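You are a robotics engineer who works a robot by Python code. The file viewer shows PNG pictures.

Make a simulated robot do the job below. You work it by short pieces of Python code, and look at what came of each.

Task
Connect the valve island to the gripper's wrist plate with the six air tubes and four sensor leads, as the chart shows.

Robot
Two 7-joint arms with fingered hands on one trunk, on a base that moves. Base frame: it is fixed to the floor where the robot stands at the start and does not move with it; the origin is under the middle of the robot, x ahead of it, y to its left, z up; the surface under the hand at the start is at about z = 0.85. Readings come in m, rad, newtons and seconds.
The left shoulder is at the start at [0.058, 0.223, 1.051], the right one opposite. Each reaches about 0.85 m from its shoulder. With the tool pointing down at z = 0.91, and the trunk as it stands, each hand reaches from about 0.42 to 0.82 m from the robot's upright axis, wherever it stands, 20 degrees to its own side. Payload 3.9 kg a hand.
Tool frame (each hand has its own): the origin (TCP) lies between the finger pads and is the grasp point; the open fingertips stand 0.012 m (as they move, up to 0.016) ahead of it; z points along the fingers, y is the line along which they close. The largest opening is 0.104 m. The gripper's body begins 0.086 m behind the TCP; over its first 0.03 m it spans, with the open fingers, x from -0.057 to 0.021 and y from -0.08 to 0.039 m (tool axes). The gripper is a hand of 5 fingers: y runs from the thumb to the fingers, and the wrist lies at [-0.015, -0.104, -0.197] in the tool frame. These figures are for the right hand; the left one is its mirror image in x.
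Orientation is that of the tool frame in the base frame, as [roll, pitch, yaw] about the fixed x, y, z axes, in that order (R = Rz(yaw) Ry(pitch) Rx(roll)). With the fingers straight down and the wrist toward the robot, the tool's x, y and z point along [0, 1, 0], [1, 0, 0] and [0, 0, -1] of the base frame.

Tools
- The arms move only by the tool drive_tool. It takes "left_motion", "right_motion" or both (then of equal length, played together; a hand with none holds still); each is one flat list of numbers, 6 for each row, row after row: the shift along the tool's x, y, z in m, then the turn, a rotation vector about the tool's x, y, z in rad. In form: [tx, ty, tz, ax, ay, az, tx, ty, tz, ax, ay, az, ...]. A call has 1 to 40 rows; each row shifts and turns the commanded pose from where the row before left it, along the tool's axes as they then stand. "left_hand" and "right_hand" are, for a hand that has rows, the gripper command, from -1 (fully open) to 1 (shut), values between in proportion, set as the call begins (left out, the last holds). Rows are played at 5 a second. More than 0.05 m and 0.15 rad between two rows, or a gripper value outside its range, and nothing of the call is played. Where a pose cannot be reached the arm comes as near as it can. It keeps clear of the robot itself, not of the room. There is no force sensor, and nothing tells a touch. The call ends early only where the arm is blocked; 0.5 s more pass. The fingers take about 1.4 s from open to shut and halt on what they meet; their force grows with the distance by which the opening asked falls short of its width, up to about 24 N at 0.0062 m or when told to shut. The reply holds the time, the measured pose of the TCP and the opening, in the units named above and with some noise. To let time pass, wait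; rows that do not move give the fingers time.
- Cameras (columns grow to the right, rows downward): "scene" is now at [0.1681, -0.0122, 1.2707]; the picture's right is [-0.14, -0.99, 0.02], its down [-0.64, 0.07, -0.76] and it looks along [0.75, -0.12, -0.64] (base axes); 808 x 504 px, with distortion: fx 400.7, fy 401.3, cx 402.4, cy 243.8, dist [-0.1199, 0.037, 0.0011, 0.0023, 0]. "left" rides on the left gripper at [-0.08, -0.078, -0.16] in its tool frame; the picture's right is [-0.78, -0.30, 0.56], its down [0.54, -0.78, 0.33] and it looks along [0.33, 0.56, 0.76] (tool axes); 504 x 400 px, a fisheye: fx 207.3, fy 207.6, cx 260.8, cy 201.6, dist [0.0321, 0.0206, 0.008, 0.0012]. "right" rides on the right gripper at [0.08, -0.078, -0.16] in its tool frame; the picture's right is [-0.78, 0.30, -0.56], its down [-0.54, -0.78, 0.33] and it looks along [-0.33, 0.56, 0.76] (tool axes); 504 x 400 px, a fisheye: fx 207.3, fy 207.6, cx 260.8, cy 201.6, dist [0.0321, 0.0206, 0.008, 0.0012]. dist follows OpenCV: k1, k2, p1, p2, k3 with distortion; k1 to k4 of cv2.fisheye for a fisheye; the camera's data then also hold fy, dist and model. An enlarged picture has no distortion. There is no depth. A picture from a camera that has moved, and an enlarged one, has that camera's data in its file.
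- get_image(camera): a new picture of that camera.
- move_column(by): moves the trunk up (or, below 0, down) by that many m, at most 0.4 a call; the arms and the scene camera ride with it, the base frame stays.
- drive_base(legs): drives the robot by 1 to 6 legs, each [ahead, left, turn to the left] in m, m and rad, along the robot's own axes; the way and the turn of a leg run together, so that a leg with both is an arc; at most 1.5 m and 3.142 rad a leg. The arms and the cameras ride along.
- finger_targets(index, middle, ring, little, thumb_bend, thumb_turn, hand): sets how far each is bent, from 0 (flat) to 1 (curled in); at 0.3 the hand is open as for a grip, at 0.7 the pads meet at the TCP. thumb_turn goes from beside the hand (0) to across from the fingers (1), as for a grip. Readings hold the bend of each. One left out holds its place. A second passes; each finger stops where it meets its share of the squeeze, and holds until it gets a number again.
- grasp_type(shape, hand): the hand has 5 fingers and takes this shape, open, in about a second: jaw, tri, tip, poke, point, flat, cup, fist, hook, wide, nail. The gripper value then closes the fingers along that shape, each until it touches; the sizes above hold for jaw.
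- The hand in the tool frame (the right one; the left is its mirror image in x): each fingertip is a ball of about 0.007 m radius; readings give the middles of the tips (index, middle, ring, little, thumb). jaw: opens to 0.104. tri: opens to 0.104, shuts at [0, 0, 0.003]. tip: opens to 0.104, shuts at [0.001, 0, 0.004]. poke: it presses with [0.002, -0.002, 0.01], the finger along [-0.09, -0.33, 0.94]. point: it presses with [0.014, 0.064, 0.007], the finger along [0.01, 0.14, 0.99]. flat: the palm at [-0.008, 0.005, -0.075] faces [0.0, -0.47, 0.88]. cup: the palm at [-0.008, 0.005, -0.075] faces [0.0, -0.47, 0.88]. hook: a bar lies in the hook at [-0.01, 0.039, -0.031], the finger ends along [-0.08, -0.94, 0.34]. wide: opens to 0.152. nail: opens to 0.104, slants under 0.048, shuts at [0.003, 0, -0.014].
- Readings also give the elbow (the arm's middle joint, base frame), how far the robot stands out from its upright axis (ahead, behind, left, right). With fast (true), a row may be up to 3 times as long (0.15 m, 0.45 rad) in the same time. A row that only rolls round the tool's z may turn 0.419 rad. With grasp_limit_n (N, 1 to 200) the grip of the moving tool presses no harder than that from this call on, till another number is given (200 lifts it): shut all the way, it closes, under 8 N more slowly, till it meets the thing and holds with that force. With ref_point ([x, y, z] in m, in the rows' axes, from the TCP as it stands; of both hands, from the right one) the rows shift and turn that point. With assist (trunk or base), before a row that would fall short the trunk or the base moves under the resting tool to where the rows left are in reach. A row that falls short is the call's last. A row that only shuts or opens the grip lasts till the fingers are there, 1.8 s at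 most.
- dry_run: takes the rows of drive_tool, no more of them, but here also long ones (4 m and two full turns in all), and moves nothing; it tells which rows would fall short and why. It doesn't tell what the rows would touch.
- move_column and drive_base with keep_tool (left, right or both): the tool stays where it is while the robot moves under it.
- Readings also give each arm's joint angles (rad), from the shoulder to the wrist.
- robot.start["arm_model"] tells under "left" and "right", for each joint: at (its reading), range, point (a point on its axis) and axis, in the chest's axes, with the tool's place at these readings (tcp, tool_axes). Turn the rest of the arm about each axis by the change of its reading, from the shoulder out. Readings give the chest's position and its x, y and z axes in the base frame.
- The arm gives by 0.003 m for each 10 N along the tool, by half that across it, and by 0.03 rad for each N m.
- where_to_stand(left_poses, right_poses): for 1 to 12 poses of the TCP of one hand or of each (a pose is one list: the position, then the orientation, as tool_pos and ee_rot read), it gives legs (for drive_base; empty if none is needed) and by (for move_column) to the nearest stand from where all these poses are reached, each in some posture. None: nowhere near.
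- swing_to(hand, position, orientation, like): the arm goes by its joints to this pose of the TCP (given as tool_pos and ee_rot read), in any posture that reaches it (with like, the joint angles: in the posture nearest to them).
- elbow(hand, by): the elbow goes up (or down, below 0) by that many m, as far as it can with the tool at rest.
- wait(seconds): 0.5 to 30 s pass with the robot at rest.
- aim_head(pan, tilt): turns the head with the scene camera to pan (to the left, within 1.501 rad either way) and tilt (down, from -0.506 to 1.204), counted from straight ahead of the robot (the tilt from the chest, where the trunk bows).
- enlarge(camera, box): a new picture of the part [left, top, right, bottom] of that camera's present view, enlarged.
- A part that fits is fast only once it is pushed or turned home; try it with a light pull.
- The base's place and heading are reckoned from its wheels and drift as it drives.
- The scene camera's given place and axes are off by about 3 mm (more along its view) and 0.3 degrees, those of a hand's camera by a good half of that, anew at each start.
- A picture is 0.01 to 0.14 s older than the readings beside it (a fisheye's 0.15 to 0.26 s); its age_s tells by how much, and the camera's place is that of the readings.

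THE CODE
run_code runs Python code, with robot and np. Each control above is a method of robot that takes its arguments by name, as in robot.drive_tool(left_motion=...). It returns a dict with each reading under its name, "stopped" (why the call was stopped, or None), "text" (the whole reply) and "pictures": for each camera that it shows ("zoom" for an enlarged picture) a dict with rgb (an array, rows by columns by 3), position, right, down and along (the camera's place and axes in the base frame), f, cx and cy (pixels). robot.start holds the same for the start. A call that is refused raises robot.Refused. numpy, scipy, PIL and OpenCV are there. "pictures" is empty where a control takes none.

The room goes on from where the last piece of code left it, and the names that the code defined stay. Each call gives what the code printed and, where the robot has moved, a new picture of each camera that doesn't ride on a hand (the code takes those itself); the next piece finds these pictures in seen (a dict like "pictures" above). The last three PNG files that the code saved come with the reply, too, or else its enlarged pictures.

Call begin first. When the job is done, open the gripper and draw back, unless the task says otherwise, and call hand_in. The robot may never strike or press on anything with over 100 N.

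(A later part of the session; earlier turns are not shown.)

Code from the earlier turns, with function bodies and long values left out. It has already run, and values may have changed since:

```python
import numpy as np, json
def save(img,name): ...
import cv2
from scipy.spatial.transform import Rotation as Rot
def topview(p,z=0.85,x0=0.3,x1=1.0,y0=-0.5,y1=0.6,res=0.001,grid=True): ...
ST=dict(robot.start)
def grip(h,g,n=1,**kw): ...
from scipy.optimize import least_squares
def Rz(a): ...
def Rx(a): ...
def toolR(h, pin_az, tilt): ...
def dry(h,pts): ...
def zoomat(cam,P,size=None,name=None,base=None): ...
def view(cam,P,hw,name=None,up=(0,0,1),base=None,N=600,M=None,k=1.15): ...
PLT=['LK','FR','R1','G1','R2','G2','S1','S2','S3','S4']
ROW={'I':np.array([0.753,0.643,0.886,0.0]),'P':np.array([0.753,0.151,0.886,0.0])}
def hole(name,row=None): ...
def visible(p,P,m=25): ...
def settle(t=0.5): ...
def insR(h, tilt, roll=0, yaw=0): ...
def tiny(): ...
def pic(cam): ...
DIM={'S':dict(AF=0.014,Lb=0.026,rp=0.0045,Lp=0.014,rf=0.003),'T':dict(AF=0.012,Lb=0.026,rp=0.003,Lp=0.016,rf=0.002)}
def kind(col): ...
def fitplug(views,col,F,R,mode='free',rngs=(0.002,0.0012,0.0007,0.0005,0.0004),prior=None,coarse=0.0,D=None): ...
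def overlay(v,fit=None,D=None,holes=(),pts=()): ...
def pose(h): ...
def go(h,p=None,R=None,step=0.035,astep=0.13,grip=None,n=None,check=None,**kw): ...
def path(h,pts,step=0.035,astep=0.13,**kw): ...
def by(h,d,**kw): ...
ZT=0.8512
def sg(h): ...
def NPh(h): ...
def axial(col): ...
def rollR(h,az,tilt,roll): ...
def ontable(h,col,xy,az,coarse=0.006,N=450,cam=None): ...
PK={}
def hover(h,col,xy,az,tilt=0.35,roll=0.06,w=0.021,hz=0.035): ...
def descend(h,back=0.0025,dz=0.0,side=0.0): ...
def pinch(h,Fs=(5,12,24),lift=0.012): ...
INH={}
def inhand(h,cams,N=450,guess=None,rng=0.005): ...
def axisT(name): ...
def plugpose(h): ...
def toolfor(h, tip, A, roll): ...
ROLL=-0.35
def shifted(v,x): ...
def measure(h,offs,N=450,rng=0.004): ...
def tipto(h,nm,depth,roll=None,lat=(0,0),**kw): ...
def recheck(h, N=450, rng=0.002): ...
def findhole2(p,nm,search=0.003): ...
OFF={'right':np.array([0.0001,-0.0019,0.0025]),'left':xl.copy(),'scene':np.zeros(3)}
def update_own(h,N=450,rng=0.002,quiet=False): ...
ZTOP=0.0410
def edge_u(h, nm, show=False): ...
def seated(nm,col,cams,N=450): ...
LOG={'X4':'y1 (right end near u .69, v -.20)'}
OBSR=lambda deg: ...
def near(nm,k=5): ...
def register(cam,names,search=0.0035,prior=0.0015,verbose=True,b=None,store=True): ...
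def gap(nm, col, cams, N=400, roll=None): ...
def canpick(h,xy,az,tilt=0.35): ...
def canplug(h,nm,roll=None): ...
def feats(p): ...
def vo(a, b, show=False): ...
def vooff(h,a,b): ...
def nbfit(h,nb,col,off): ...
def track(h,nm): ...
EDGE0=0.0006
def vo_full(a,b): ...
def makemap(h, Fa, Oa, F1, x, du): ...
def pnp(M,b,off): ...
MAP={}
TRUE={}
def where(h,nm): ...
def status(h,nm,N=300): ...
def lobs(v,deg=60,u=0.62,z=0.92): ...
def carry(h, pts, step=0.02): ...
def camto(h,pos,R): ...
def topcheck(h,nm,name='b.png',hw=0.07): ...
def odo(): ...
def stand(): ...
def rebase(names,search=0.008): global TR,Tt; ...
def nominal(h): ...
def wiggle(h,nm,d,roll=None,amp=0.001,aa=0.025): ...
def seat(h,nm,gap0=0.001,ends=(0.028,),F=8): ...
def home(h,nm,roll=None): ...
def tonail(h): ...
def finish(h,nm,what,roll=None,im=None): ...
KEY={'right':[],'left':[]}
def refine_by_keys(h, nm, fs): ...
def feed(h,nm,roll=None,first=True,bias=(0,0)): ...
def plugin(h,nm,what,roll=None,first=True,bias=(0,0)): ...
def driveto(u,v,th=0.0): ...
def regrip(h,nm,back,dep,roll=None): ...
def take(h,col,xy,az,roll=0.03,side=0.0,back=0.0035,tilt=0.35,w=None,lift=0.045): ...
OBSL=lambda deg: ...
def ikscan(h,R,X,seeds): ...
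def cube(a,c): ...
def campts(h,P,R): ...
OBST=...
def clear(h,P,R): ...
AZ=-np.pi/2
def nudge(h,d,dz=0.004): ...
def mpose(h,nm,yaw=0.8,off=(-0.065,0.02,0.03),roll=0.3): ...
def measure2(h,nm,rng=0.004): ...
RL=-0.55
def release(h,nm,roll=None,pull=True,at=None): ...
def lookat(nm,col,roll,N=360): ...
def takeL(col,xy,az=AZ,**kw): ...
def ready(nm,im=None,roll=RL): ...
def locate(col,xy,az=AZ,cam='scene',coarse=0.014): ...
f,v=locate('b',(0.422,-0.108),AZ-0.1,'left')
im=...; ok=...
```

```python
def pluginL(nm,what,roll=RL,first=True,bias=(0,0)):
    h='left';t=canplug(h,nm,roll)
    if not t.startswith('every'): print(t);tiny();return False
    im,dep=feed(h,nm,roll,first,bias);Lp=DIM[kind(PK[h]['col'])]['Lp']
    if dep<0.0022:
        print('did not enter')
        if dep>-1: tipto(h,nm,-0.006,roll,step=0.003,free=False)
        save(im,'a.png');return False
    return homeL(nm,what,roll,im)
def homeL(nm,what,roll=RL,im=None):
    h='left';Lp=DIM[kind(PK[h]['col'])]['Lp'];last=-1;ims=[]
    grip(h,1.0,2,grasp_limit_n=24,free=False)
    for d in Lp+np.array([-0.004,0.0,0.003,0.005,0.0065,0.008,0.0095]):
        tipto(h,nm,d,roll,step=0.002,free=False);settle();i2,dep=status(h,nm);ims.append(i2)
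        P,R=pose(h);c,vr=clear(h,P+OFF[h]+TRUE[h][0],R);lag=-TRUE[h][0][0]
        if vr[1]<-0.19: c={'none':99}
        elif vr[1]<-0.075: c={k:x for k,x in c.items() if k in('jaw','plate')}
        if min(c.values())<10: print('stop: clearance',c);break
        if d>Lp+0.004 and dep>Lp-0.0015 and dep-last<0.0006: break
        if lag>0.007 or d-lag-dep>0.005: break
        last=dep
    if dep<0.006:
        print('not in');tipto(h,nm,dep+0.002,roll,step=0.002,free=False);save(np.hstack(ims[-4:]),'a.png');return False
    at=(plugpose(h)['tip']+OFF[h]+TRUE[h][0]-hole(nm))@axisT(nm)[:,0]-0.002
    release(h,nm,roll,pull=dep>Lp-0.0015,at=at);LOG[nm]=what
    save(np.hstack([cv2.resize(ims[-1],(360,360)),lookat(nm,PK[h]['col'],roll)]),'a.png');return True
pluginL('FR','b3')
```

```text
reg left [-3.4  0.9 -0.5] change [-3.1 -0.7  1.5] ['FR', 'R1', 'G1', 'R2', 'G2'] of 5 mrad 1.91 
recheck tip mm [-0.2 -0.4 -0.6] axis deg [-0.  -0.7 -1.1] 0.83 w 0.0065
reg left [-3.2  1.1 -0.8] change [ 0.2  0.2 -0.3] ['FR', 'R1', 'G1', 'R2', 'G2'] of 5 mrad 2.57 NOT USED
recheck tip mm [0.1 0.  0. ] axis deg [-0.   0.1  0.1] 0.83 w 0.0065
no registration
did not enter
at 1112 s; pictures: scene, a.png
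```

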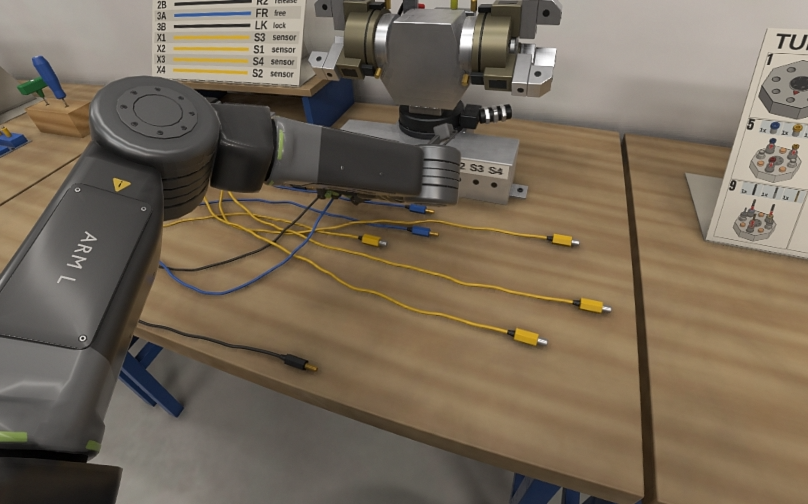

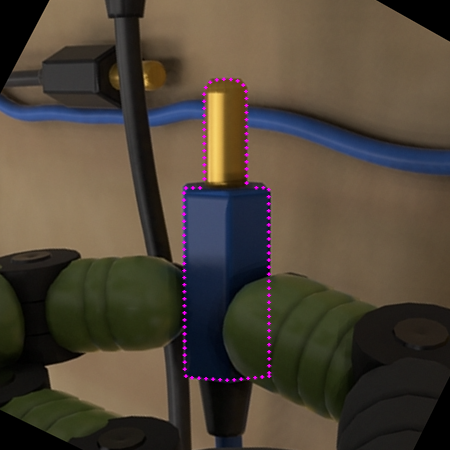

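```python
REG={}
def corrected(p,dt,dr):
    p=dict(p);p['position']=p['position']+dt;M=Rot.from_rotvec(dr).as_matrix()
    for k in('right','down','along'): p[k]=M@p[k]
    return p
def register(cam,names,search=0.0035,prior=0.002,verbose=True,b=None,store=True,zprior=None):
    b=b or pic(cam);fs=[];x0=OFF[cam].copy()
    for nm in names:
        if not visible(b,hole(nm),10): continue
        z=zoomat(cam,hole(nm),136 if cam=='scene' else 56,None,b);f=findhole2(shifted(z,x0),nm,search)
        f['ok']=f['good']>0.8 and f['con']>0.4 and abs(f['grow'])<0.0004;fs.append(f)
    return solve_reg(cam,names,fs,b,x0,prior,verbose,store),fs
def solve_reg(cam,names,fs,b,x0,prior=0.002,verbose=True,store=True,zcam=None):
    G=[f for f in fs if f['ok']];o=b['position']+x0;sr=0.0005 if cam=='scene' else 0.005
    if not G:
        if verbose: print('reg',cam,'nothing')
        return False
    T=hole(names[0])
    def res(x):
        out=[(x[:3]+np.cross(x[3:],T-o))/prior,x[3:]/sr];M=Rot.from_rotvec(x[3:]).as_matrix()
        if zcam is not None: out.append([(x[2]-zcam)/0.0003])
        for f in G:
            X=hole(f['name'])-(o+x[:3]);d=M@f['d'];out.append((X-d*(d@X))/(0.0005*np.linalg.norm(X)))
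        return np.concatenate(out)
    x=least_squares(res,np.zeros(6),loss='soft_l1',f_scale=2,x_scale=1e-3).x
    rms=float(np.sqrt((res(x)[-3*len(G):]**2).sum()/len(G)))*0.5;ok=rms<1.5;off=x0+x[:3]+np.cross(x[3:],T-o)
    if verbose: print('reg',cam,np.round(off*1000,1),'change',np.round((off-x0)*1000,1),'turn',np.round(x[3:]*1000,1),len(G),'of',len(fs),'mrad',round(rms,2),'' if ok else 'NOT USED')
    if ok and store: OFF[cam]=off;REG[cam]=dict(dt=x0+x[:3],dr=x[3:],b=b,x0=x0,fs=fs,names=names)
    return ok
def refine_by_keys(h,nm,fs):
    G=REG[h];F=pic(h);b=corrected(F,G['dt'],G['dr']);zs=[]
    for K in KEY[h][-2:]:
        L=np.linalg.norm(K['position']-b['position'])
        if not 0.015<L<0.1: continue
        x,ni,n,sd,_=vo(K,b);print('  key',np.round(x*1000,1),ni,np.round(sd[2]*1000,2))
        # height of the camera, referred to the port through the turn that the key picture shows
        if ni>40: zs.append(x[2]+np.cross(x[3:],hole(nm)-b['position'])[2])
    if not zs: return
    r=hole(nm)-b['position'];r/=np.linalg.norm(r);OFF[h]=OFF[h]+r*np.mean(zs)/r[2]*0.85;G['dt']=G['dt']+r*np.mean(zs)/r[2]*0.85
    print('  by keys ->',np.round(OFF[h]*1000,1))
def feed(h,nm,roll=None,first=True,bias=(0,0)):
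    if first: tipto(h,nm,-0.058,roll,lat=(0,0.025),step=0.02,astep=0.1)
    tipto(h,nm,-0.057,roll,step=0.012,free=False);settle()
    few=len(near(nm))<=2
    ok,fs=register(h,near(nm));update_own(h,rng=0.003)
    if few and ok: refine_by_keys(h,nm,fs)
    hist=[OFF[h].copy()]
    tipto(h,nm,-0.046,roll,step=0.008,free=False);settle()
    ok,fs=register(h,near(nm),0.003)
    if few and ok: refine_by_keys(h,nm,fs)
    v0,f0=update_own(h)
    if not ok: print('no registration');return overlay(v0,f0),-1
    dt,dr=REG[h]['dt'],REG[h]['dr'];Fa=corrected(pic(h),dt,dr);feats(Fa);KEY[h].append(Fa)
    hist.append(OFF[h].copy());OFF[h]=np.mean(hist,0)
    tipto(h,nm,-0.005,roll,step=0.01,free=False);settle()
    v,f=update_own(h);ims=[cv2.resize(overlay(v0,f0),(300,300)),cv2.resize(overlay(v,f),(300,300))]
    F1=corrected(pic(h),dt,dr);x,ni,sd,_,_=vo_full(Fa,F1);keep=OFF[h].copy()
    Ed=hole(nm)+[0,sg(h)*0.045,ZTOP];OFF[h]=dt+x[:3]+np.cross(dr+x[3:],Ed-F1['position']);e,c=edge_u(h,nm)
    du=(e+EDGE0)*1.0 if c>0.04 and abs(e+EDGE0)<0.0025 else 0.0
    print('vo',np.round(x*1000,1),ni,'sd',np.round(sd[1:3]*1000,2),'edge %.1f (%.2f)'%(e*1000,c))
    MAP[h]=makemap(h,Fa,np.zeros(3),F1,x,du*0.7);OFF[h]=keep;log=[]
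    for it in range(7):
        err,o,n=where(h,nm);hist.append(OFF[h]+o);log.append(np.round(err*1000,1).tolist())
        if it and np.hypot(err[1]-bias[0],err[2]-bias[1])<0.0006: break
        OFF[h]=np.mean(hist[-5:],0)
        tipto(h,nm,-0.0018+0.0004*(it%2),roll,lat=bias,step=0.002,free=False);settle()
    print('  tip',log)
    for d in(0.0025,0.0055):
        tipto(h,nm,d,roll,lat=bias,step=0.0012,free=False);settle();im,dep=status(h,nm);ims.append(im)
        if dep<d-0.0035: break
    return np.hstack(ims),dep
KEY['left']=[]
pluginL('FR','b3',first=False)
```

```text
reg left [-2.9  0.2 -0.7] change [ 0.5 -0.7 -0.3] turn [-2.6 -0.  -7.8] 5 of 5 mrad 0.2 
recheck tip mm [ 0.1  0.  -0. ] axis deg [-0.  -0.1 -0.1] 0.82 w 0.0065
reg left [-2.3  0.9 -0.7] change [0.6 0.7 0. ] turn [-1.7 -0.  -9. ] 5 of 5 mrad 0.21 
recheck tip mm [-0.4 -0.7 -1. ] axis deg [-0.2 -1.8 -2.7] 0.82 w 0.0051
recheck tip mm [0.  0.2 0.3] axis deg [-0.   0.7  1. ] 0.82 w 0.005
vo [-0.2  2.1  1.  -1.2 -3.3  7.6] 188 sd [0.14 0.19] edge 0.3 (0.09)
  tip [[-4.8, 3.1, 1.0], [-1.1, 1.0, -0.2], [-1.0, 1.4, -0.3], [-1.4, 0.5, -0.2]]
cmd 2.5 hand [ 0.9  1.  -0.5] n 92 rear moved [-0.1 -0.1 -0.1] inl 0.67 -> depth 0.8 w 0.0054 chest z 1.0612
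cmd 5.5 hand [ 2.4  0.1 -0.1] n 94 rear moved [-1.5 -0.7 -0.3] inl 0.65 -> depth 0.8 w 0.0046 chest z 1.0612
did not enter
at 1124 s; pictures: scene, a.png
```

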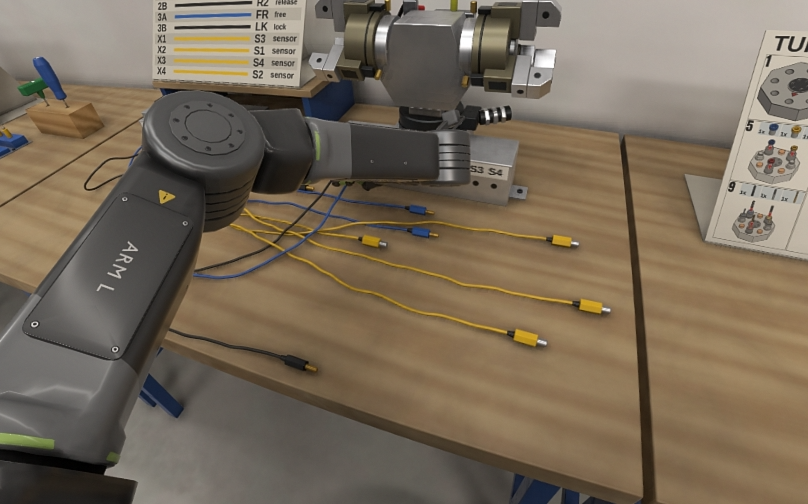

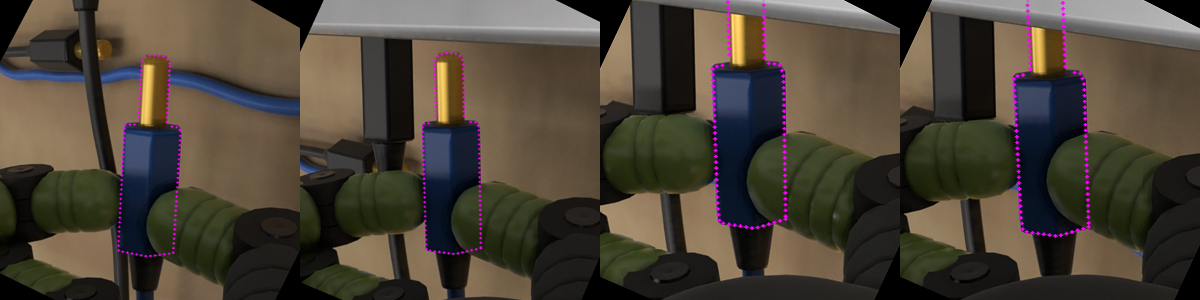

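```python
tipto('left','FR',-0.057,RL,step=0.012,free=False);tipto('left','FR',-0.058,RL,lat=(0,0.025),step=0.012)
grip('left',1.0,2,grasp_limit_n=24);settle(1.5)
OFF['left']=np.array([-0.0008,0.001,-0.0015])
ready('FR');print(ST['left_grip_width'],ST['left_fingertips'][0],ST['left_fingertips'][4])
```

```text
{'jaw': 101, 'hub': 117, 'flange': 173, 'plate': 180} every row is in reach
reg left [-1.3  2.1 -1.3] change [-0.5  1.1  0.2] turn [-0.5  0.  -2.1] 5 of 5 mrad 0.16 
reg scene [ 0.4  0.2 -1.8] change [ 0.2  0.1 -0.1] turn [ 0.  0. -0.] 7 of 7 mrad 0.07 
resid [0.0002 0.0002] in hand [-0.008  -0.0014 -0.0072] was [-0.0085 -0.0022 -0.008 ] turn [-2.8 24.  -1.4] [0.79, 0.58, 0.78]
every row is in reach
[({'jaw': 28, 'hub': -15, 'flange': 1, 'plate': 36}, array([-0.053, -0.017])), ({'jaw': 33, 'hub': -18, 'flange': 1, 'plate': 36}, array([-0.053, -0.017]))]
0.0043 [-0.0053, 0.0091, -0.0128] [-0.0037, -0.0119, -0.0154]
at 1133 s; pictures: scene, a.png
```

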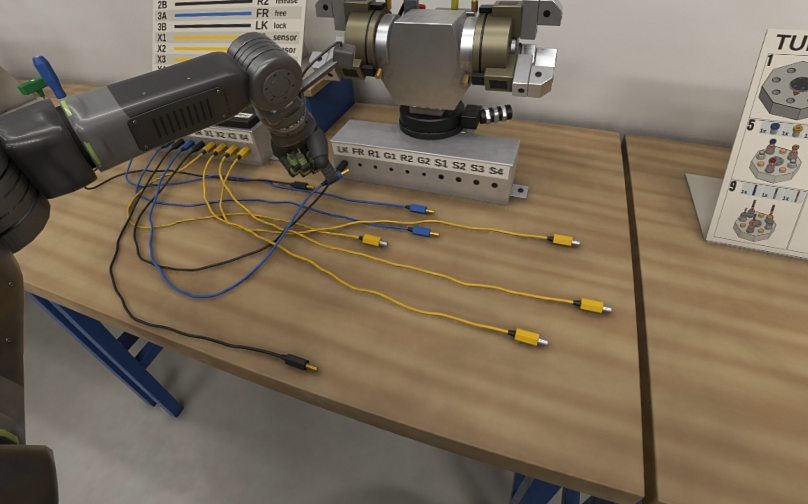

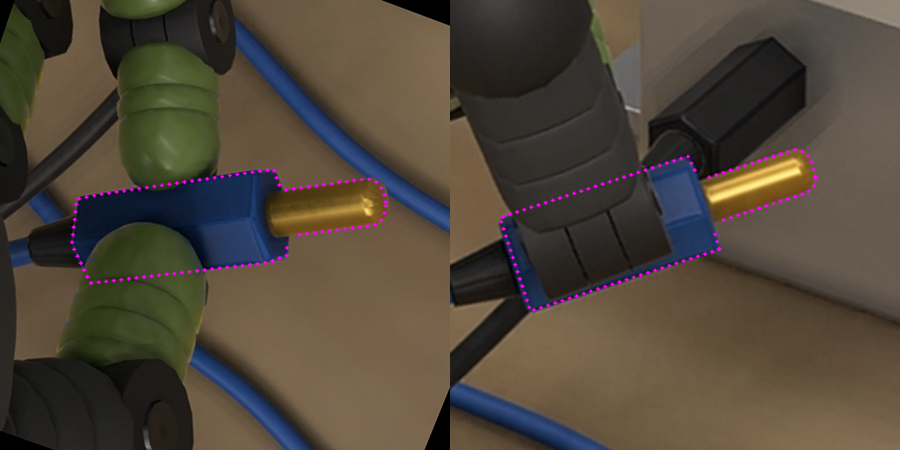

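```python
HUB=np.array([[-0.040,0.981],[0.064,0.981],[0.094,1.04],[0.058,1.115],[-0.034,1.115],[-0.070,1.04]])
def clear3(h,P,R):
    X=campts(h,P,R);u=X[:,0]-ROW['P'][0];out={}
    sd=lambda poly,q:np.array([-cv2.pointPolygonTest((poly*1000).astype(np.float32),(float(a*1000),float(b*1000)),True) for a,b in q])/1000
    comb=lambda a,b:np.where((a<0)&(b<0),np.maximum(a,b),np.hypot(np.maximum(a,0),np.maximum(b,0)))
    out['hub']=comb(0.054-u,sd(HUB,X[:,1:])).min()
    out['flange']=comb(np.hypot(u-0.107,X[:,1]-0.014)-0.061,X[:,2]-0.963).min()
    out['jaw']=comb(sd(OBST['jaw'],np.c_[u,X[:,2]]),np.abs(X[:,1]+0.115)-0.065).min()
    out['gland']=comb(np.hypot(np.maximum(0.062-u,0),np.maximum(X[:,2]-0.98,0)),np.abs(X[:,1]+0.09)-0.045).min()
    out['plate']=comb(comb(-u,X[:,2]-0.928),-0.15-X[:,1]).min()
    return {k:int(round(x*1000)) for k,x in out.items()},np.round([X[:,1].min(),X[:,1].max()],3)
clear=clear3
keep=INH['left']
for th in(0.1,0.17,0.24):
    INH['left']=(np.array([-0.006,-0.0015,-0.008]),rollR('left',0,th,0).T)
    for nm in('FR','R1','G1'): print(th,nm,[clear('left',*toolfor('left',hole(nm)+[d,0,0],axisT(nm),-0.57))[0] for d in(0.008,0.018)])
INH['left']=keep
def putdown(h,xy,az):
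    col=PK[h]['col'];D=DIM[kind(col)];d=np.array([np.cos(az),np.sin(az),0]);tip=np.r_[xy,ZT+axial(col)]+d*(D['Lb']/2+D['Lp'])
    P,R=toolfor(h,tip,Rz(az),0);top=max(pose(h)[0][2],P[2]+0.06)
    path(h,[(np.r_[P[:2],top],R),(P+[0,0,0.012],R)],step=0.02,astep=0.1);go(h,P+[0,0,0.0005],R,step=0.004,free=False)
    grip(h,0.6,3);by(h,[0,0,0.035],step=0.012)
putdown('left',(0.538,-0.03),AZ);settle()
f,v=locate('b',(0.538,-0.03),AZ,'left',0.008);save(overlay(v,f),'a.png')
```

```text
0.1 FR [{'hub': -4, 'flange': 17, 'jaw': 20, 'gland': 6, 'plate': 35}, {'hub': -7, 'flange': 11, 'jaw': 24, 'gland': 0, 'plate': 35}]
0.1 R1 [{'hub': 14, 'flange': 33, 'jaw': 20, 'gland': 6, 'plate': 35}, {'hub': 11, 'flange': 29, 'jaw': 24, 'gland': 0, 'plate': 35}]
0.1 G1 [{'hub': 40, 'flange': 56, 'jaw': 20, 'gland': 6, 'plate': 35}, {'hub': 37, 'flange': 52, 'jaw': 24, 'gland': 0, 'plate': 35}]
0.17 FR [{'hub': 6, 'flange': 27, 'jaw': 19, 'gland': 19, 'plate': 39}, {'hub': -3, 'flange': 21, 'jaw': 16, 'gland': 10, 'plate': 39}]
0.17 R1 [{'hub': 18, 'flange': 43, 'jaw': 19, 'gland': 18, 'plate': 39}, {'hub': 15, 'flange': 38, 'jaw': 16, 'gland': 10, 'plate': 39}]
0.17 G1 [{'hub': 44, 'flange': 65, 'jaw': 19, 'gland': 18, 'plate': 39}, {'hub': 41, 'flange': 60, 'jaw': 16, 'gland': 10, 'plate': 39}]
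0.24 FR [{'hub': 18, 'flange': 37, 'jaw': 23, 'gland': 31, 'plate': 42}, {'hub': 9, 'flange': 31, 'jaw': 18, 'gland': 22, 'plate': 42}]
0.24 R1 [{'hub': 27, 'flange': 53, 'jaw': 23, 'gland': 31, 'plate': 42}, {'hub': 20, 'flange': 47, 'jaw': 18, 'gland': 22, 'plate': 42}]
0.24 G1 [{'hub': 48, 'flange': 74, 'jaw': 23, 'gland': 31, 'plate': 42}, {'hub': 44, 'flange': 69, 'jaw': 18, 'gland': 21, 'plate': 42}]
located [ 0.5376 -0.0295  0.8572] -84.0 0.9
at 1140 s; pictures: scene, a.png
```

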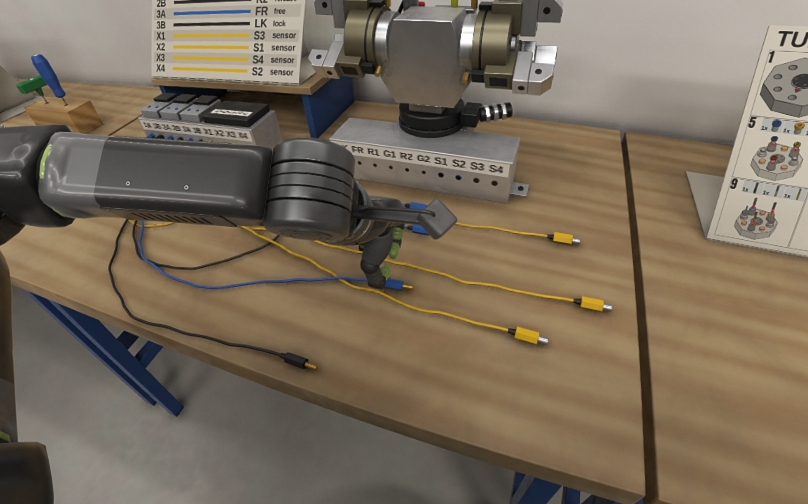

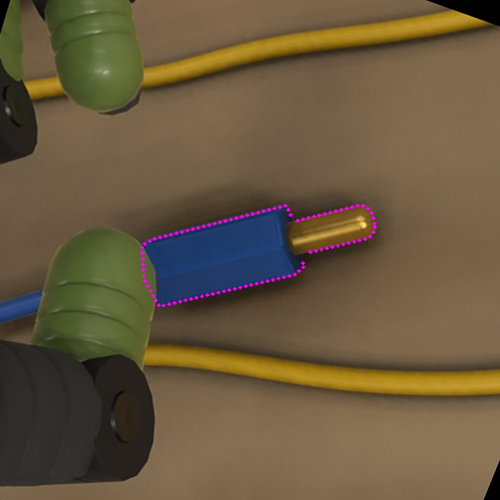

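```python
def takeL(col,xy,az=AZ,tilt=0.38,back=0.004,roll=0.03,side=0.0005,w=None):
    h='left';w=w or (0.021 if col=='y' else 0.019)
    t=canpick(h,xy,az,tilt)
    if not t.startswith('every'): print(t);return False,np.zeros((8,8,3))
    v,f=hover(h,col,xy,az,roll=roll,tilt=tilt,w=w,hz=0.04)
    if f['inl']<0.7:
        f2,v2=locate(col,f['C'][:2],az,h,0.012)
        if f2['inl']>f['inl']: f,v=f2,v2;PK[h]['f']=f
    if f['inl']<0.6: print('poor fit');return False,overlay(v,f)
    v2,f2=descend(h,side=side,back=back)
    ok=pinch(h,Fs=(5,12,24))
    if ok:
        INH[h]=(np.array([-0.0055,-0.0016,-0.008]),rollR(h,0,0.23,0).T);by(h,[0,0,0.045],step=0.012)
    return ok,overlay(v2,f2)
v,f=hover('left','b',f['C'][:2],f['az'],tilt=0.15,roll=0.1,w=0.019)
im,C=nudge('left',[0.010,0,0])
ok,im=takeL('b',C[:2]-[0.002,0],f['az'])
if ok:
    carry('left',[(0.55,-0.02,0.92,-1.2),(0.62,0.04,0.925,-0.7)])
    ready('FR',im,-0.57);print(ST['left_grip_width'])
else: save(im,'a.png')
```

```text
hover [ 0.5361 -0.0299  0.8572] [-84.2  -0.    0.1] 1.0 w 0.019
down [ 0.5341 -0.0318  0.8572] [-82.3   0.1  -0.1] 0.7 [ 0.0007 -0.0005  0.0003] [-0.0033, 0.0165, -0.0141] [-0.003, -0.0172, -0.0149]
w 0.0052
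w 0.0045
hover [ 0.5409 -0.0318  0.8572] [-80.3  -0.    0.1] 0.81 w 0.0198
down [ 0.5426 -0.0328  0.8572] [-80.2   0.   -0.1] 0.96 [-0.0003  0.0001  0.0014] [-0.0016, 0.0183, -0.013] [-0.0019, -0.0172, -0.0148]
pinch [0.0066, 0.0068, 0.005, 0.0046] [-0.0038, 0.0075, -0.0135] [-0.0015, -0.0136, -0.0154]
{'hub': 114, 'flange': 176, 'jaw': 152, 'gland': 202, 'plate': 179} every row is in reach
reg left [-2.8  1.5 -0.2] change [-1.5 -0.6  1.1] turn [-3.3 -0.  -0.8] 5 of 5 mrad 0.2 
reg scene [ 0.4  0.1 -1.9] change [ 0.  -0.1 -0.1] turn [-0. -0.  0.] 7 of 7 mrad 0.06 
resid [0. 0.] in hand [-0.008  -0.0036 -0.0082] was [-0.0055 -0.0016 -0.008 ] turn [-3.2 17.4 -1.1] [0.84, 0.67, 0.75]
every row is in reach
[({'hub': -9, 'flange': 11, 'jaw': 21, 'gland': 2, 'plate': 38}, array([-0.054, -0.02 ])), ({'hub': -12, 'flange': 6, 'jaw': 26, 'gland': 0, 'plate': 38}, array([-0.054, -0.02 ]))]
0.0047
at 1168 s; pictures: scene, a.png
```

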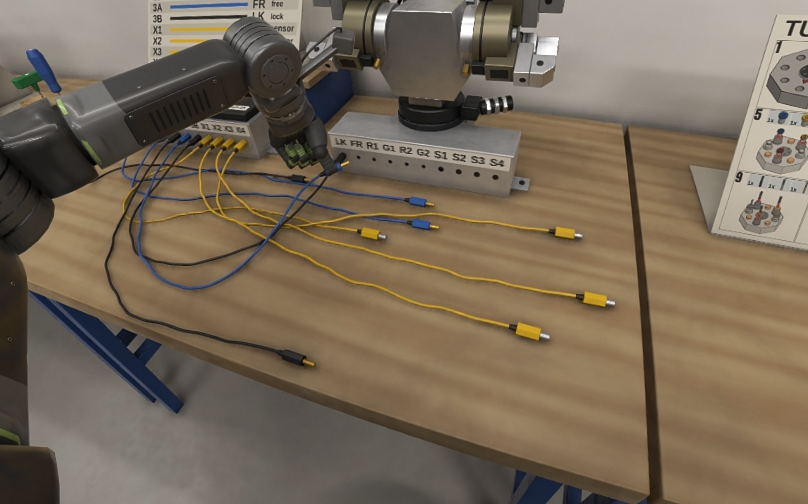

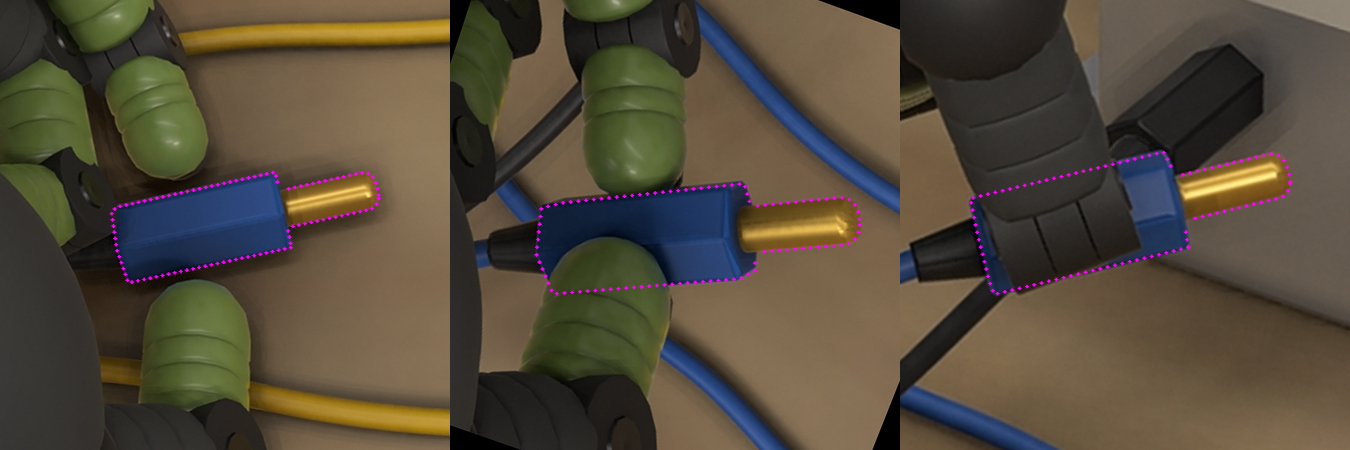

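```python
def takeL(col,xy,az=AZ,tilt=0.40,back=0.003,roll=0.03,side=0.0005,w=None,Fs=(5,9)):
    h='left';w=w or (0.021 if col=='y' else 0.019)
    t=canpick(h,xy,az,tilt)
    if not t.startswith('every'): print(t);return False,np.zeros((8,8,3))
    v,f=hover(h,col,xy,az,roll=roll,tilt=tilt,w=w,hz=0.04)
    if f['inl']<0.7:
        f2,v2=locate(col,f['C'][:2],az,h,0.012)
        if f2['inl']>f['inl']: f,v=f2,v2;PK[h]['f']=f
    if f['inl']<0.6: print('poor fit');return False,overlay(v,f)
    v2,f2=descend(h,side=side,back=back)
    ok=pinch(h,Fs=Fs)
    if ok:
        INH[h]=(np.array([-0.005,-0.0016,-0.0088]),rollR(h,0,0.28,0).T);by(h,[0,0,0.045],step=0.012)
    return ok,overlay(v2,f2)
putdown('left',(0.546,-0.035),AZ);settle()
f,v=locate('b',(0.546,-0.035),AZ,'left',0.008)
ok,im=takeL('b',f['C'][:2],f['az'])
if ok:
    carry('left',[(0.55,-0.02,0.92,-1.2),(0.62,0.04,0.925,-0.7)])
    ready('FR',im,-0.57);print(ST['left_grip_width'])
else: save(im,'a.png')
```

```text
located [ 0.5464 -0.0353  0.8572] -87.7 0.86
hover [ 0.5477 -0.0348  0.8572] [-87.9  -0.    0.1] 0.82 w 0.0197
down [ 0.5469 -0.036   0.8572] [-87.6   0.   -0. ] 0.95 [-0.0002  0.0012  0.001 ] [-0.0029, 0.0164, -0.0137] [-0.003, -0.018, -0.0148]
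pinch [0.0076, 0.0071, 0.0058] [-0.0039, 0.0091, -0.0133] [-0.0035, -0.0125, -0.0155]
{'hub': 119, 'flange': 181, 'jaw': 159, 'gland': 209, 'plate': 183} every row is in reach
reg left [-2.4  1.3 -1. ] change [ 0.4 -0.2 -0.8] turn [ 0.1 -0.  -4.3] 5 of 5 mrad 0.26 
reg scene [ 0.4  0.1 -1.9] change [ 0. -0.  0.] turn [-0. -0.  0.] 7 of 7 mrad 0.06 
resid [0.0001 0.0001] in hand [-0.0051 -0.0023 -0.0087] was [-0.005  -0.0016 -0.0088] turn [ 2.7  7.9 -2.9] [0.85, 0.68, 0.74]
every row is in reach
[({'hub': 25, 'flange': 41, 'jaw': 27, 'gland': 36, 'plate': 40}, array([-0.067, -0.033])), ({'hub': 15, 'flange': 34, 'jaw': 23, 'gland': 27, 'plate': 40}, array([-0.067, -0.033]))]
0.006
at 1193 s; pictures: scene, a.png
```

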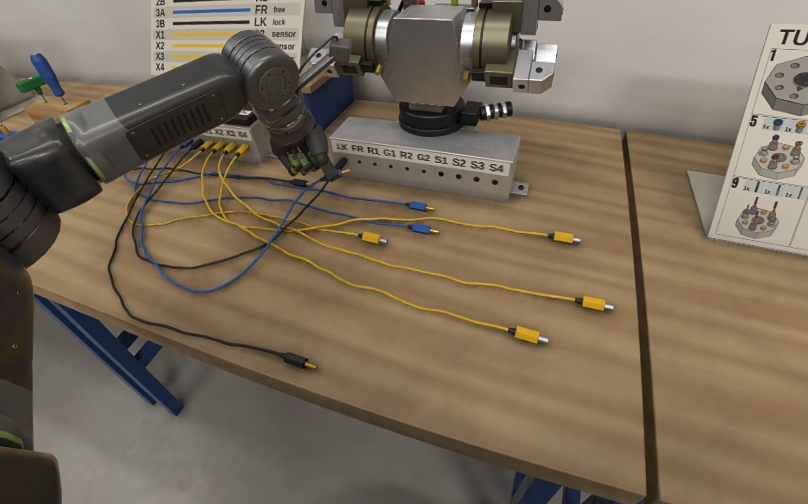

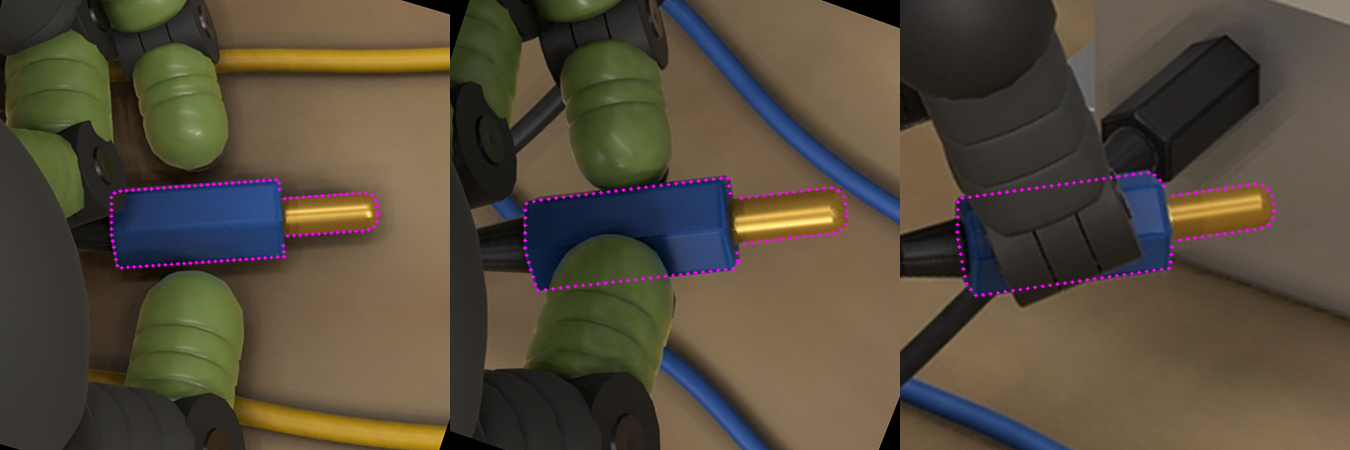

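```python
def homeL(nm,what,roll=RL,im=None):
    h='left';Lp=DIM[kind(PK[h]['col'])]['Lp'];last=-1;ims=[]
    tipto(h,nm,0.0085,roll,step=0.002,free=False);settle();i2,dep=status(h,nm);ims.append(i2)
    if dep<0.004:
        print('not in');tipto(h,nm,dep+0.001,roll,step=0.002,free=False);save(np.hstack(ims),'a.png');return False
    grip(h,1.0,2,grasp_limit_n=24,free=False)
    for d in Lp+np.array([-0.001,0.003,0.005,0.0065,0.008,0.0095]):
        tipto(h,nm,d,roll,step=0.002,free=False);settle();i2,dep=status(h,nm);ims.append(i2)
        P,R=pose(h);c,vr=clear(h,P+OFF[h]+TRUE[h][0],R);lag=-TRUE[h][0][0]
        if min(c.values())<10: print('stop: clearance',c);break
        if d>Lp+0.004 and dep>Lp-0.0015 and dep-last<0.0006: break
        if lag>0.007 or d-lag-dep>0.005: break
        last=dep
    if dep<0.006:
        print('not in');tipto(h,nm,dep+0.002,roll,step=0.002,free=False);save(np.hstack(ims[-4:]),'a.png');return False
    at=(plugpose(h)['tip']+OFF[h]+TRUE[h][0]-hole(nm))@axisT(nm)[:,0]-0.002
    release(h,nm,roll,pull=dep>Lp-0.0015,at=at);LOG[nm]=what
    save(np.hstack([cv2.resize(ims[-1],(360,360)),lookat(nm,PK[h]['col'],roll)]),'a.png');return True
KEY['left']=[]
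pluginL('FR','b3',-0.55)
```

```text
reg left [-2.2 -0.2 -1.8] change [ 0.2 -1.5 -0.8] turn [ 1.7  0.  -5. ] 5 of 5 mrad 0.12 
recheck tip mm [-0.2  0.1  0.2] axis deg [-0.  -0.3 -0.4] 0.8 w 0.0058
reg left [-1.2 -0.5 -0.8] change [ 1.  -0.3  1. ] turn [-1.5 -0.  -2.4] 5 of 5 mrad 0.13 
recheck tip mm [-0.  -0.1 -0.1] axis deg [-0.  -0.2 -0.2] 0.82 w 0.0058
recheck tip mm [-0.2  0.1  0.2] axis deg [-0.   0.3  0.5] 0.82 w 0.0065
vo [-0.   0.3 -0.7  5.5 -3.6 -2.9] 231 sd [0.09 0.11] edge -2.5 (0.06)
  tip [[-5.0, 1.1, 0.7], [-0.5, 0.2, 0.5]]
cmd 2.5 hand [ 2.2  0.4 -0.6] n 118 rear moved [ 0.1  0.  -0. ] inl 0.67 -> depth 2.2 w 0.0065 chest z 1.0578
cmd 5.5 hand [ 5.3  0.4 -0.5] n 109 rear moved [-0.3 -0.1  0. ] inl 0.60 -> depth 5.0 w 0.0062 chest z 1.0578
cmd 8.5 hand [ 7.7  0.9 -1.2] n 106 rear moved [-0.3 -0.2 -0.2] inl 0.54 -> depth 7.4 w 0.0061 chest z 1.0586
cmd 14.0 hand [12.3  0.5 -1.2] n 100 rear moved [-0.7 -0.   0.3] inl 0.38 -> depth 11.6 w 0.0052 chest z 1.0579
cmd 18.0 hand [14.3  0.6 -0.8] n 99 rear moved [-1.6 -0.   0.7] inl 0.34 -> depth 12.7 w 0.005 chest z 1.0571
cmd 20.0 hand [18.7  0.4 -0.8] n 82 rear moved [-1.7 -0.1  0.7] inl 0.28 -> depth 17.0 w 0.005 chest z 1.0571
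cmd 21.5 hand [19.2  0.4 -0.6] n 93 rear moved [-1.8 -0.1  0.7] inl 0.28 -> depth 17.4 w 0.0047 chest z 1.0571
at 1224 s; pictures: scene, a.png
```

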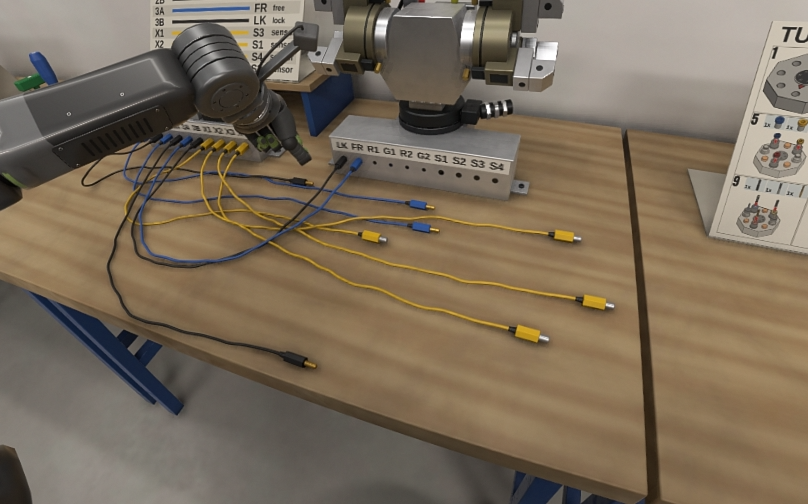

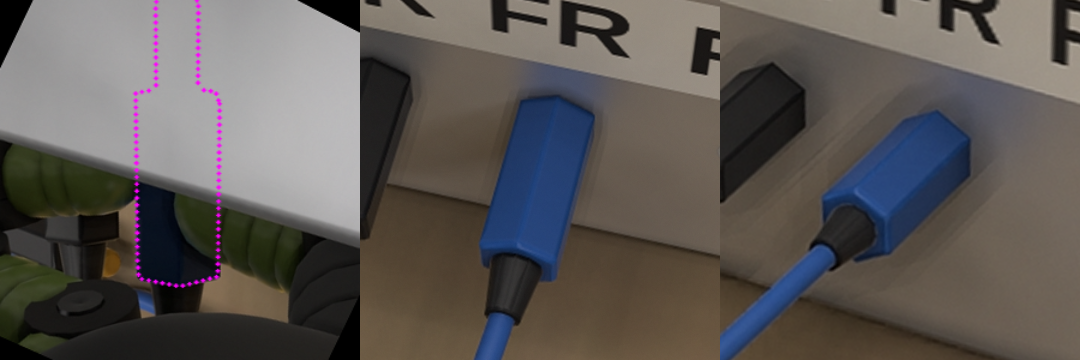

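```python
import inspect
p=pic('scene')
save(p['rgb'],'a.png')
save(topview(p,z=ZT+0.004,x0=0.33,x1=0.85,y0=-0.45,y1=0.55,res=0.001),'b.png')
print(pose('left'),stand())
```

```text
(array([0.6595, 0.1549, 0.9553]), array([[-0.6547,  0.7176,  0.2376],
       [ 0.6746,  0.6965, -0.2446],
       [-0.341 ,  0.0001, -0.9401]])) [ 0.0568 -0.2085  0.0001]
at 1224 s; pictures: a.png, b.png
```

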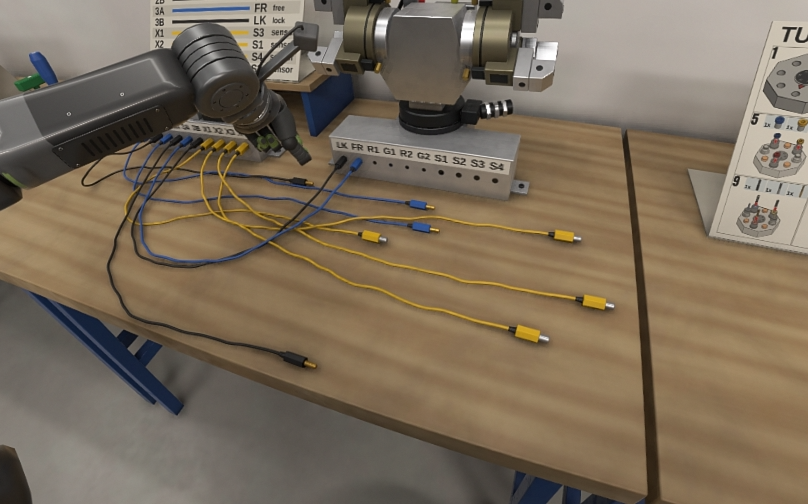

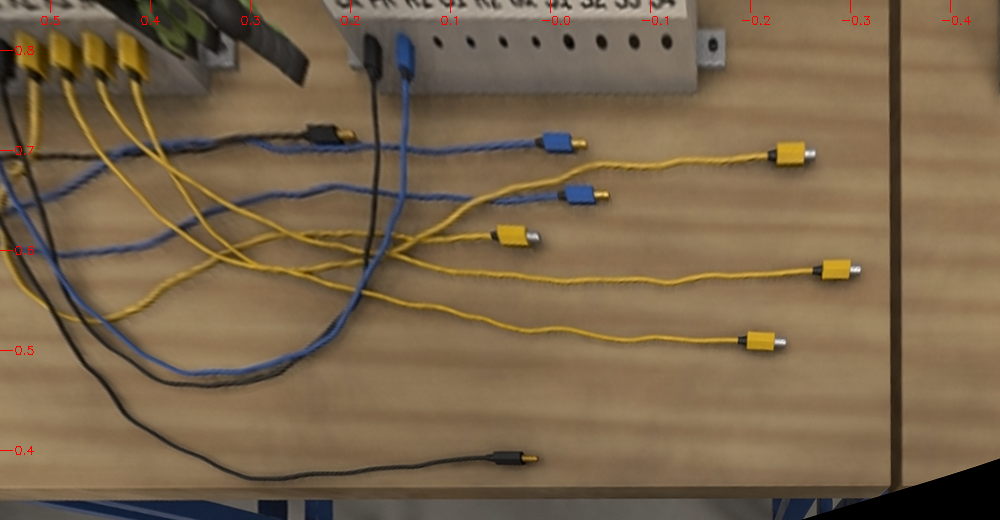

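```python
f,v=locate('k',(0.712,0.222))
save(overlay(v,f),'a.png')
print(canpick('left',f['C'][:2],AZ,0.15));print(canpick('left',f['C'][:2]+[0.018,0],AZ,0.4))
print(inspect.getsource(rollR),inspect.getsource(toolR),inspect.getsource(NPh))
print(rollR('left',AZ,0.4,0.03))
print(ST['left_fingertips'])
```

```text
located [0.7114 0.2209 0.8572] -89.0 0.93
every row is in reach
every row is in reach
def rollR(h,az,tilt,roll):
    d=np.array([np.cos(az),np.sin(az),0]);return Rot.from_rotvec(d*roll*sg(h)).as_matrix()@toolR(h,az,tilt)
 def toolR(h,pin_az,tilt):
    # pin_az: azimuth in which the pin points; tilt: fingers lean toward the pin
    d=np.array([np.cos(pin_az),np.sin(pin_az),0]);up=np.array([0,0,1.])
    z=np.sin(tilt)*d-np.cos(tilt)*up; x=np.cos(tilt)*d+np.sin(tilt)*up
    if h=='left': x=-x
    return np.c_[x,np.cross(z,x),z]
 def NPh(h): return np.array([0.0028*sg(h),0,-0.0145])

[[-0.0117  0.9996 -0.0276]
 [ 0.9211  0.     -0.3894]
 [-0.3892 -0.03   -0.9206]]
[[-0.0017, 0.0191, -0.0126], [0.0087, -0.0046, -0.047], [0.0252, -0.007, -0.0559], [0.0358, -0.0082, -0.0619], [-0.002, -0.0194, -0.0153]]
at 1224 s; pictures: scene, a.png
```

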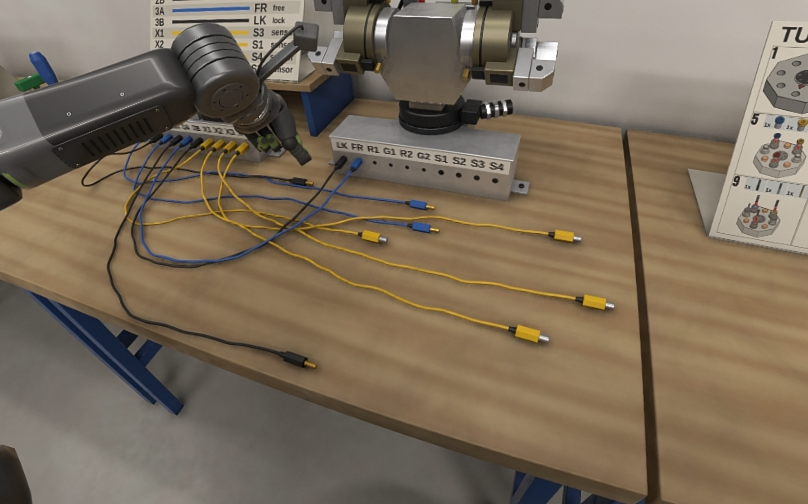

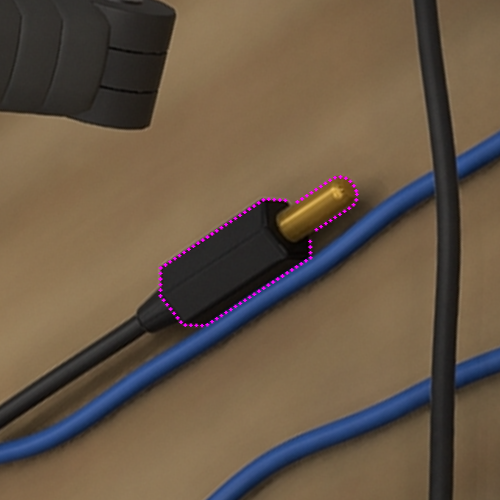

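```python
v,f=hover('left','k',(0.7114,0.2209),AZ,tilt=0.15,roll=0.1,w=0.02,hz=0.04)
save(np.hstack([overlay(v,f),view('scene',[0.715,0.225,0.875],0.07,N=450)['rgb']]),'a.png')
```

```text
hover [0.7131 0.2192 0.8572] [-88.6   0.    0. ] 0.98 w 0.0196
at 1227 s; pictures: scene, a.png
```

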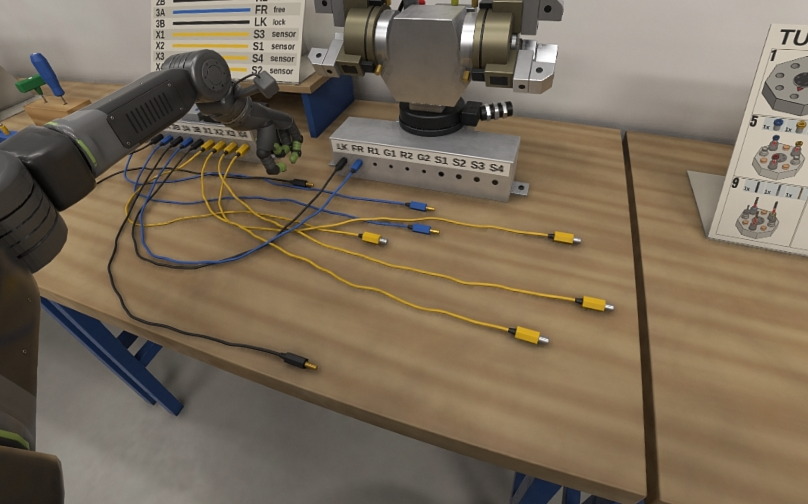

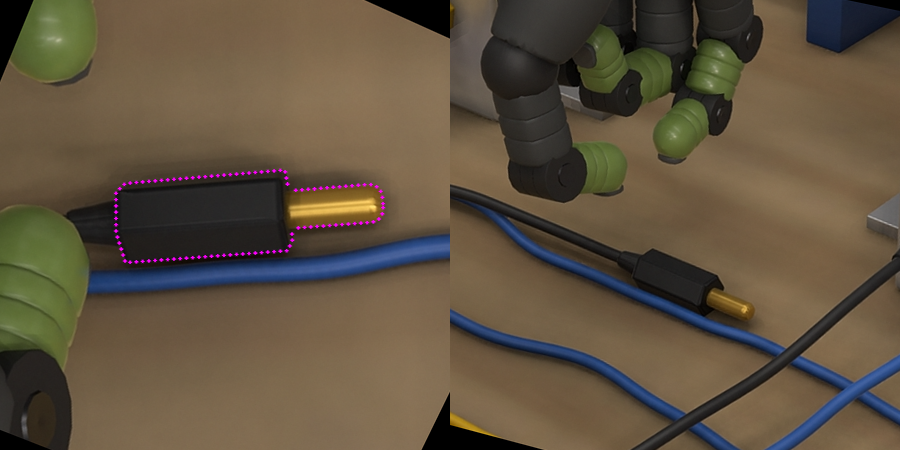

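```python
im,C=nudge('left',[0.02,0.004,0],dz=0.004)
settle()
f,v=locate('k',C[:2],AZ,'left',0.012)
save(np.hstack([im,cv2.resize(overlay(v,f),(450,450)),view('scene',[0.725,0.225,0.865],0.06,N=450)['rgb']]),'a.png')
```

```text
down [0.7108 0.22   0.8572] [-88.2   0.   -0. ] 0.83 [ 0.0008 -0.0007  0.0003] [-0.003, 0.0165, -0.013] [-0.0021, -0.0186, -0.0143]
w 0.0068
w 0.0068
located [0.7276 0.2231 0.8572] -80.0 0.79
at 1239 s; pictures: scene, a.png
```

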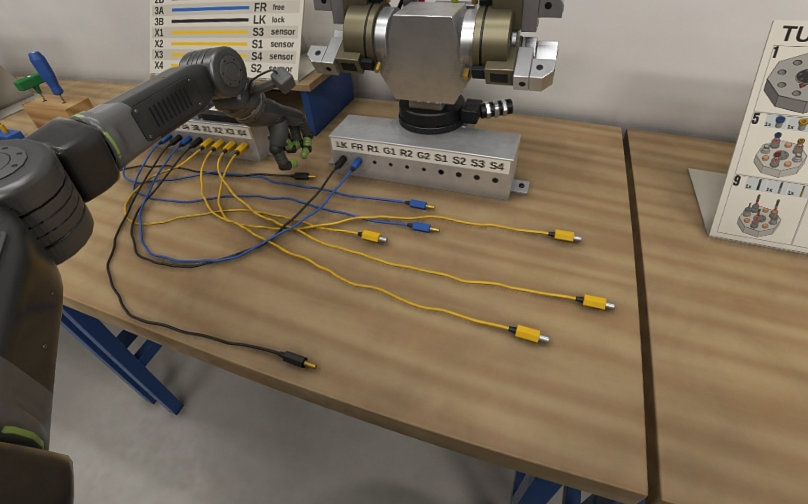

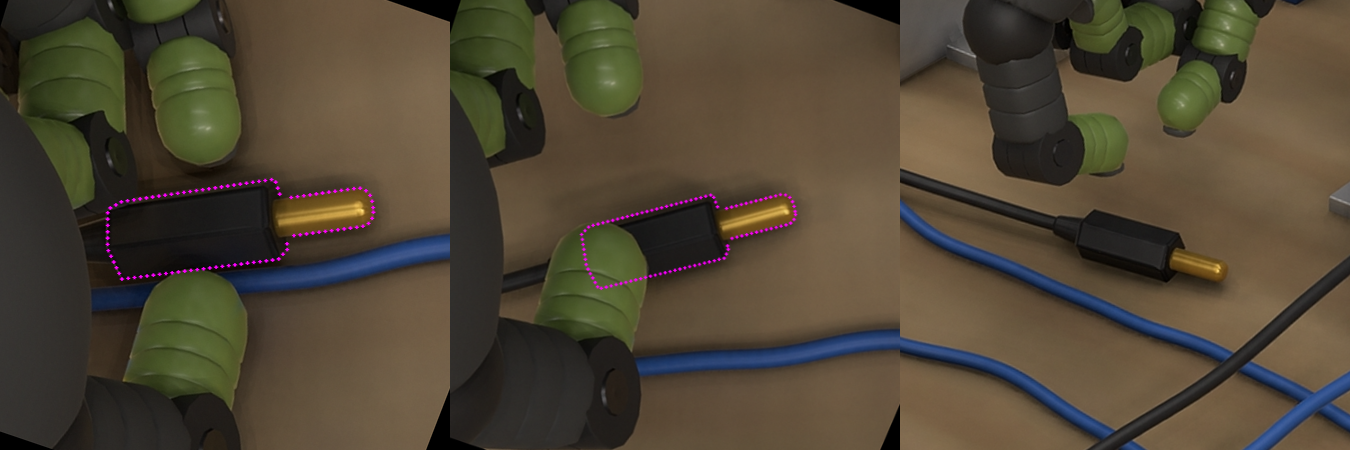

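```python
ok,im=takeL('k',f['C'][:2],f['az'])
print(ok)
if ok:
    ok=carry('left',[(0.70,0.215,0.93,-1.35),(0.665,0.15,0.935,-1.0)])
    if ok: ready('R1',im,RL)
else: save(im,'a.png')
```

```text
hover [0.7279 0.2244 0.8572] [-79.2  -0.    0.1] 0.81 w 0.0187
down [0.727  0.2237 0.8572] [-78.1   0.   -0. ] 0.71 [ 0.0002 -0.0005  0.0008] [-0.0028, 0.0172, -0.014] [-0.0039, -0.0175, -0.0154]
pinch [0.0073, 0.006, 0.0058] [-0.0036, 0.0089, -0.0135] [-0.0019, -0.0132, -0.016]
True
{'hub': 118, 'flange': 177, 'jaw': 138, 'gland': 194, 'plate': 183} every row is in reach
reg left [-1.   0.1 -0.1] change [ 1.4 -2.3  2.8] turn [-1.6 -0.  -2.1] 5 of 5 mrad 0.17 
reg scene [ 0.2  0.1 -1.8] change [-0.2 -0.   0. ] turn [-0. -0.  0.] 7 of 7 mrad 0.06 
resid [0.0001 0.0001] in hand [-0.0032 -0.0027 -0.009 ] was [-0.005  -0.0016 -0.0088] turn [-1.8  4.3  5. ] [0.78, 0.67, 0.74]
every row is in reach
[({'hub': 32, 'flange': 61, 'jaw': 19, 'gland': 43, 'plate': 50}, array([-0.091, -0.057])), ({'hub': 22, 'flange': 55, 'jaw': 15, 'gland': 34, 'plate': 50}, array([-0.091, -0.057]))]
at 1254 s; pictures: scene, a.png
```

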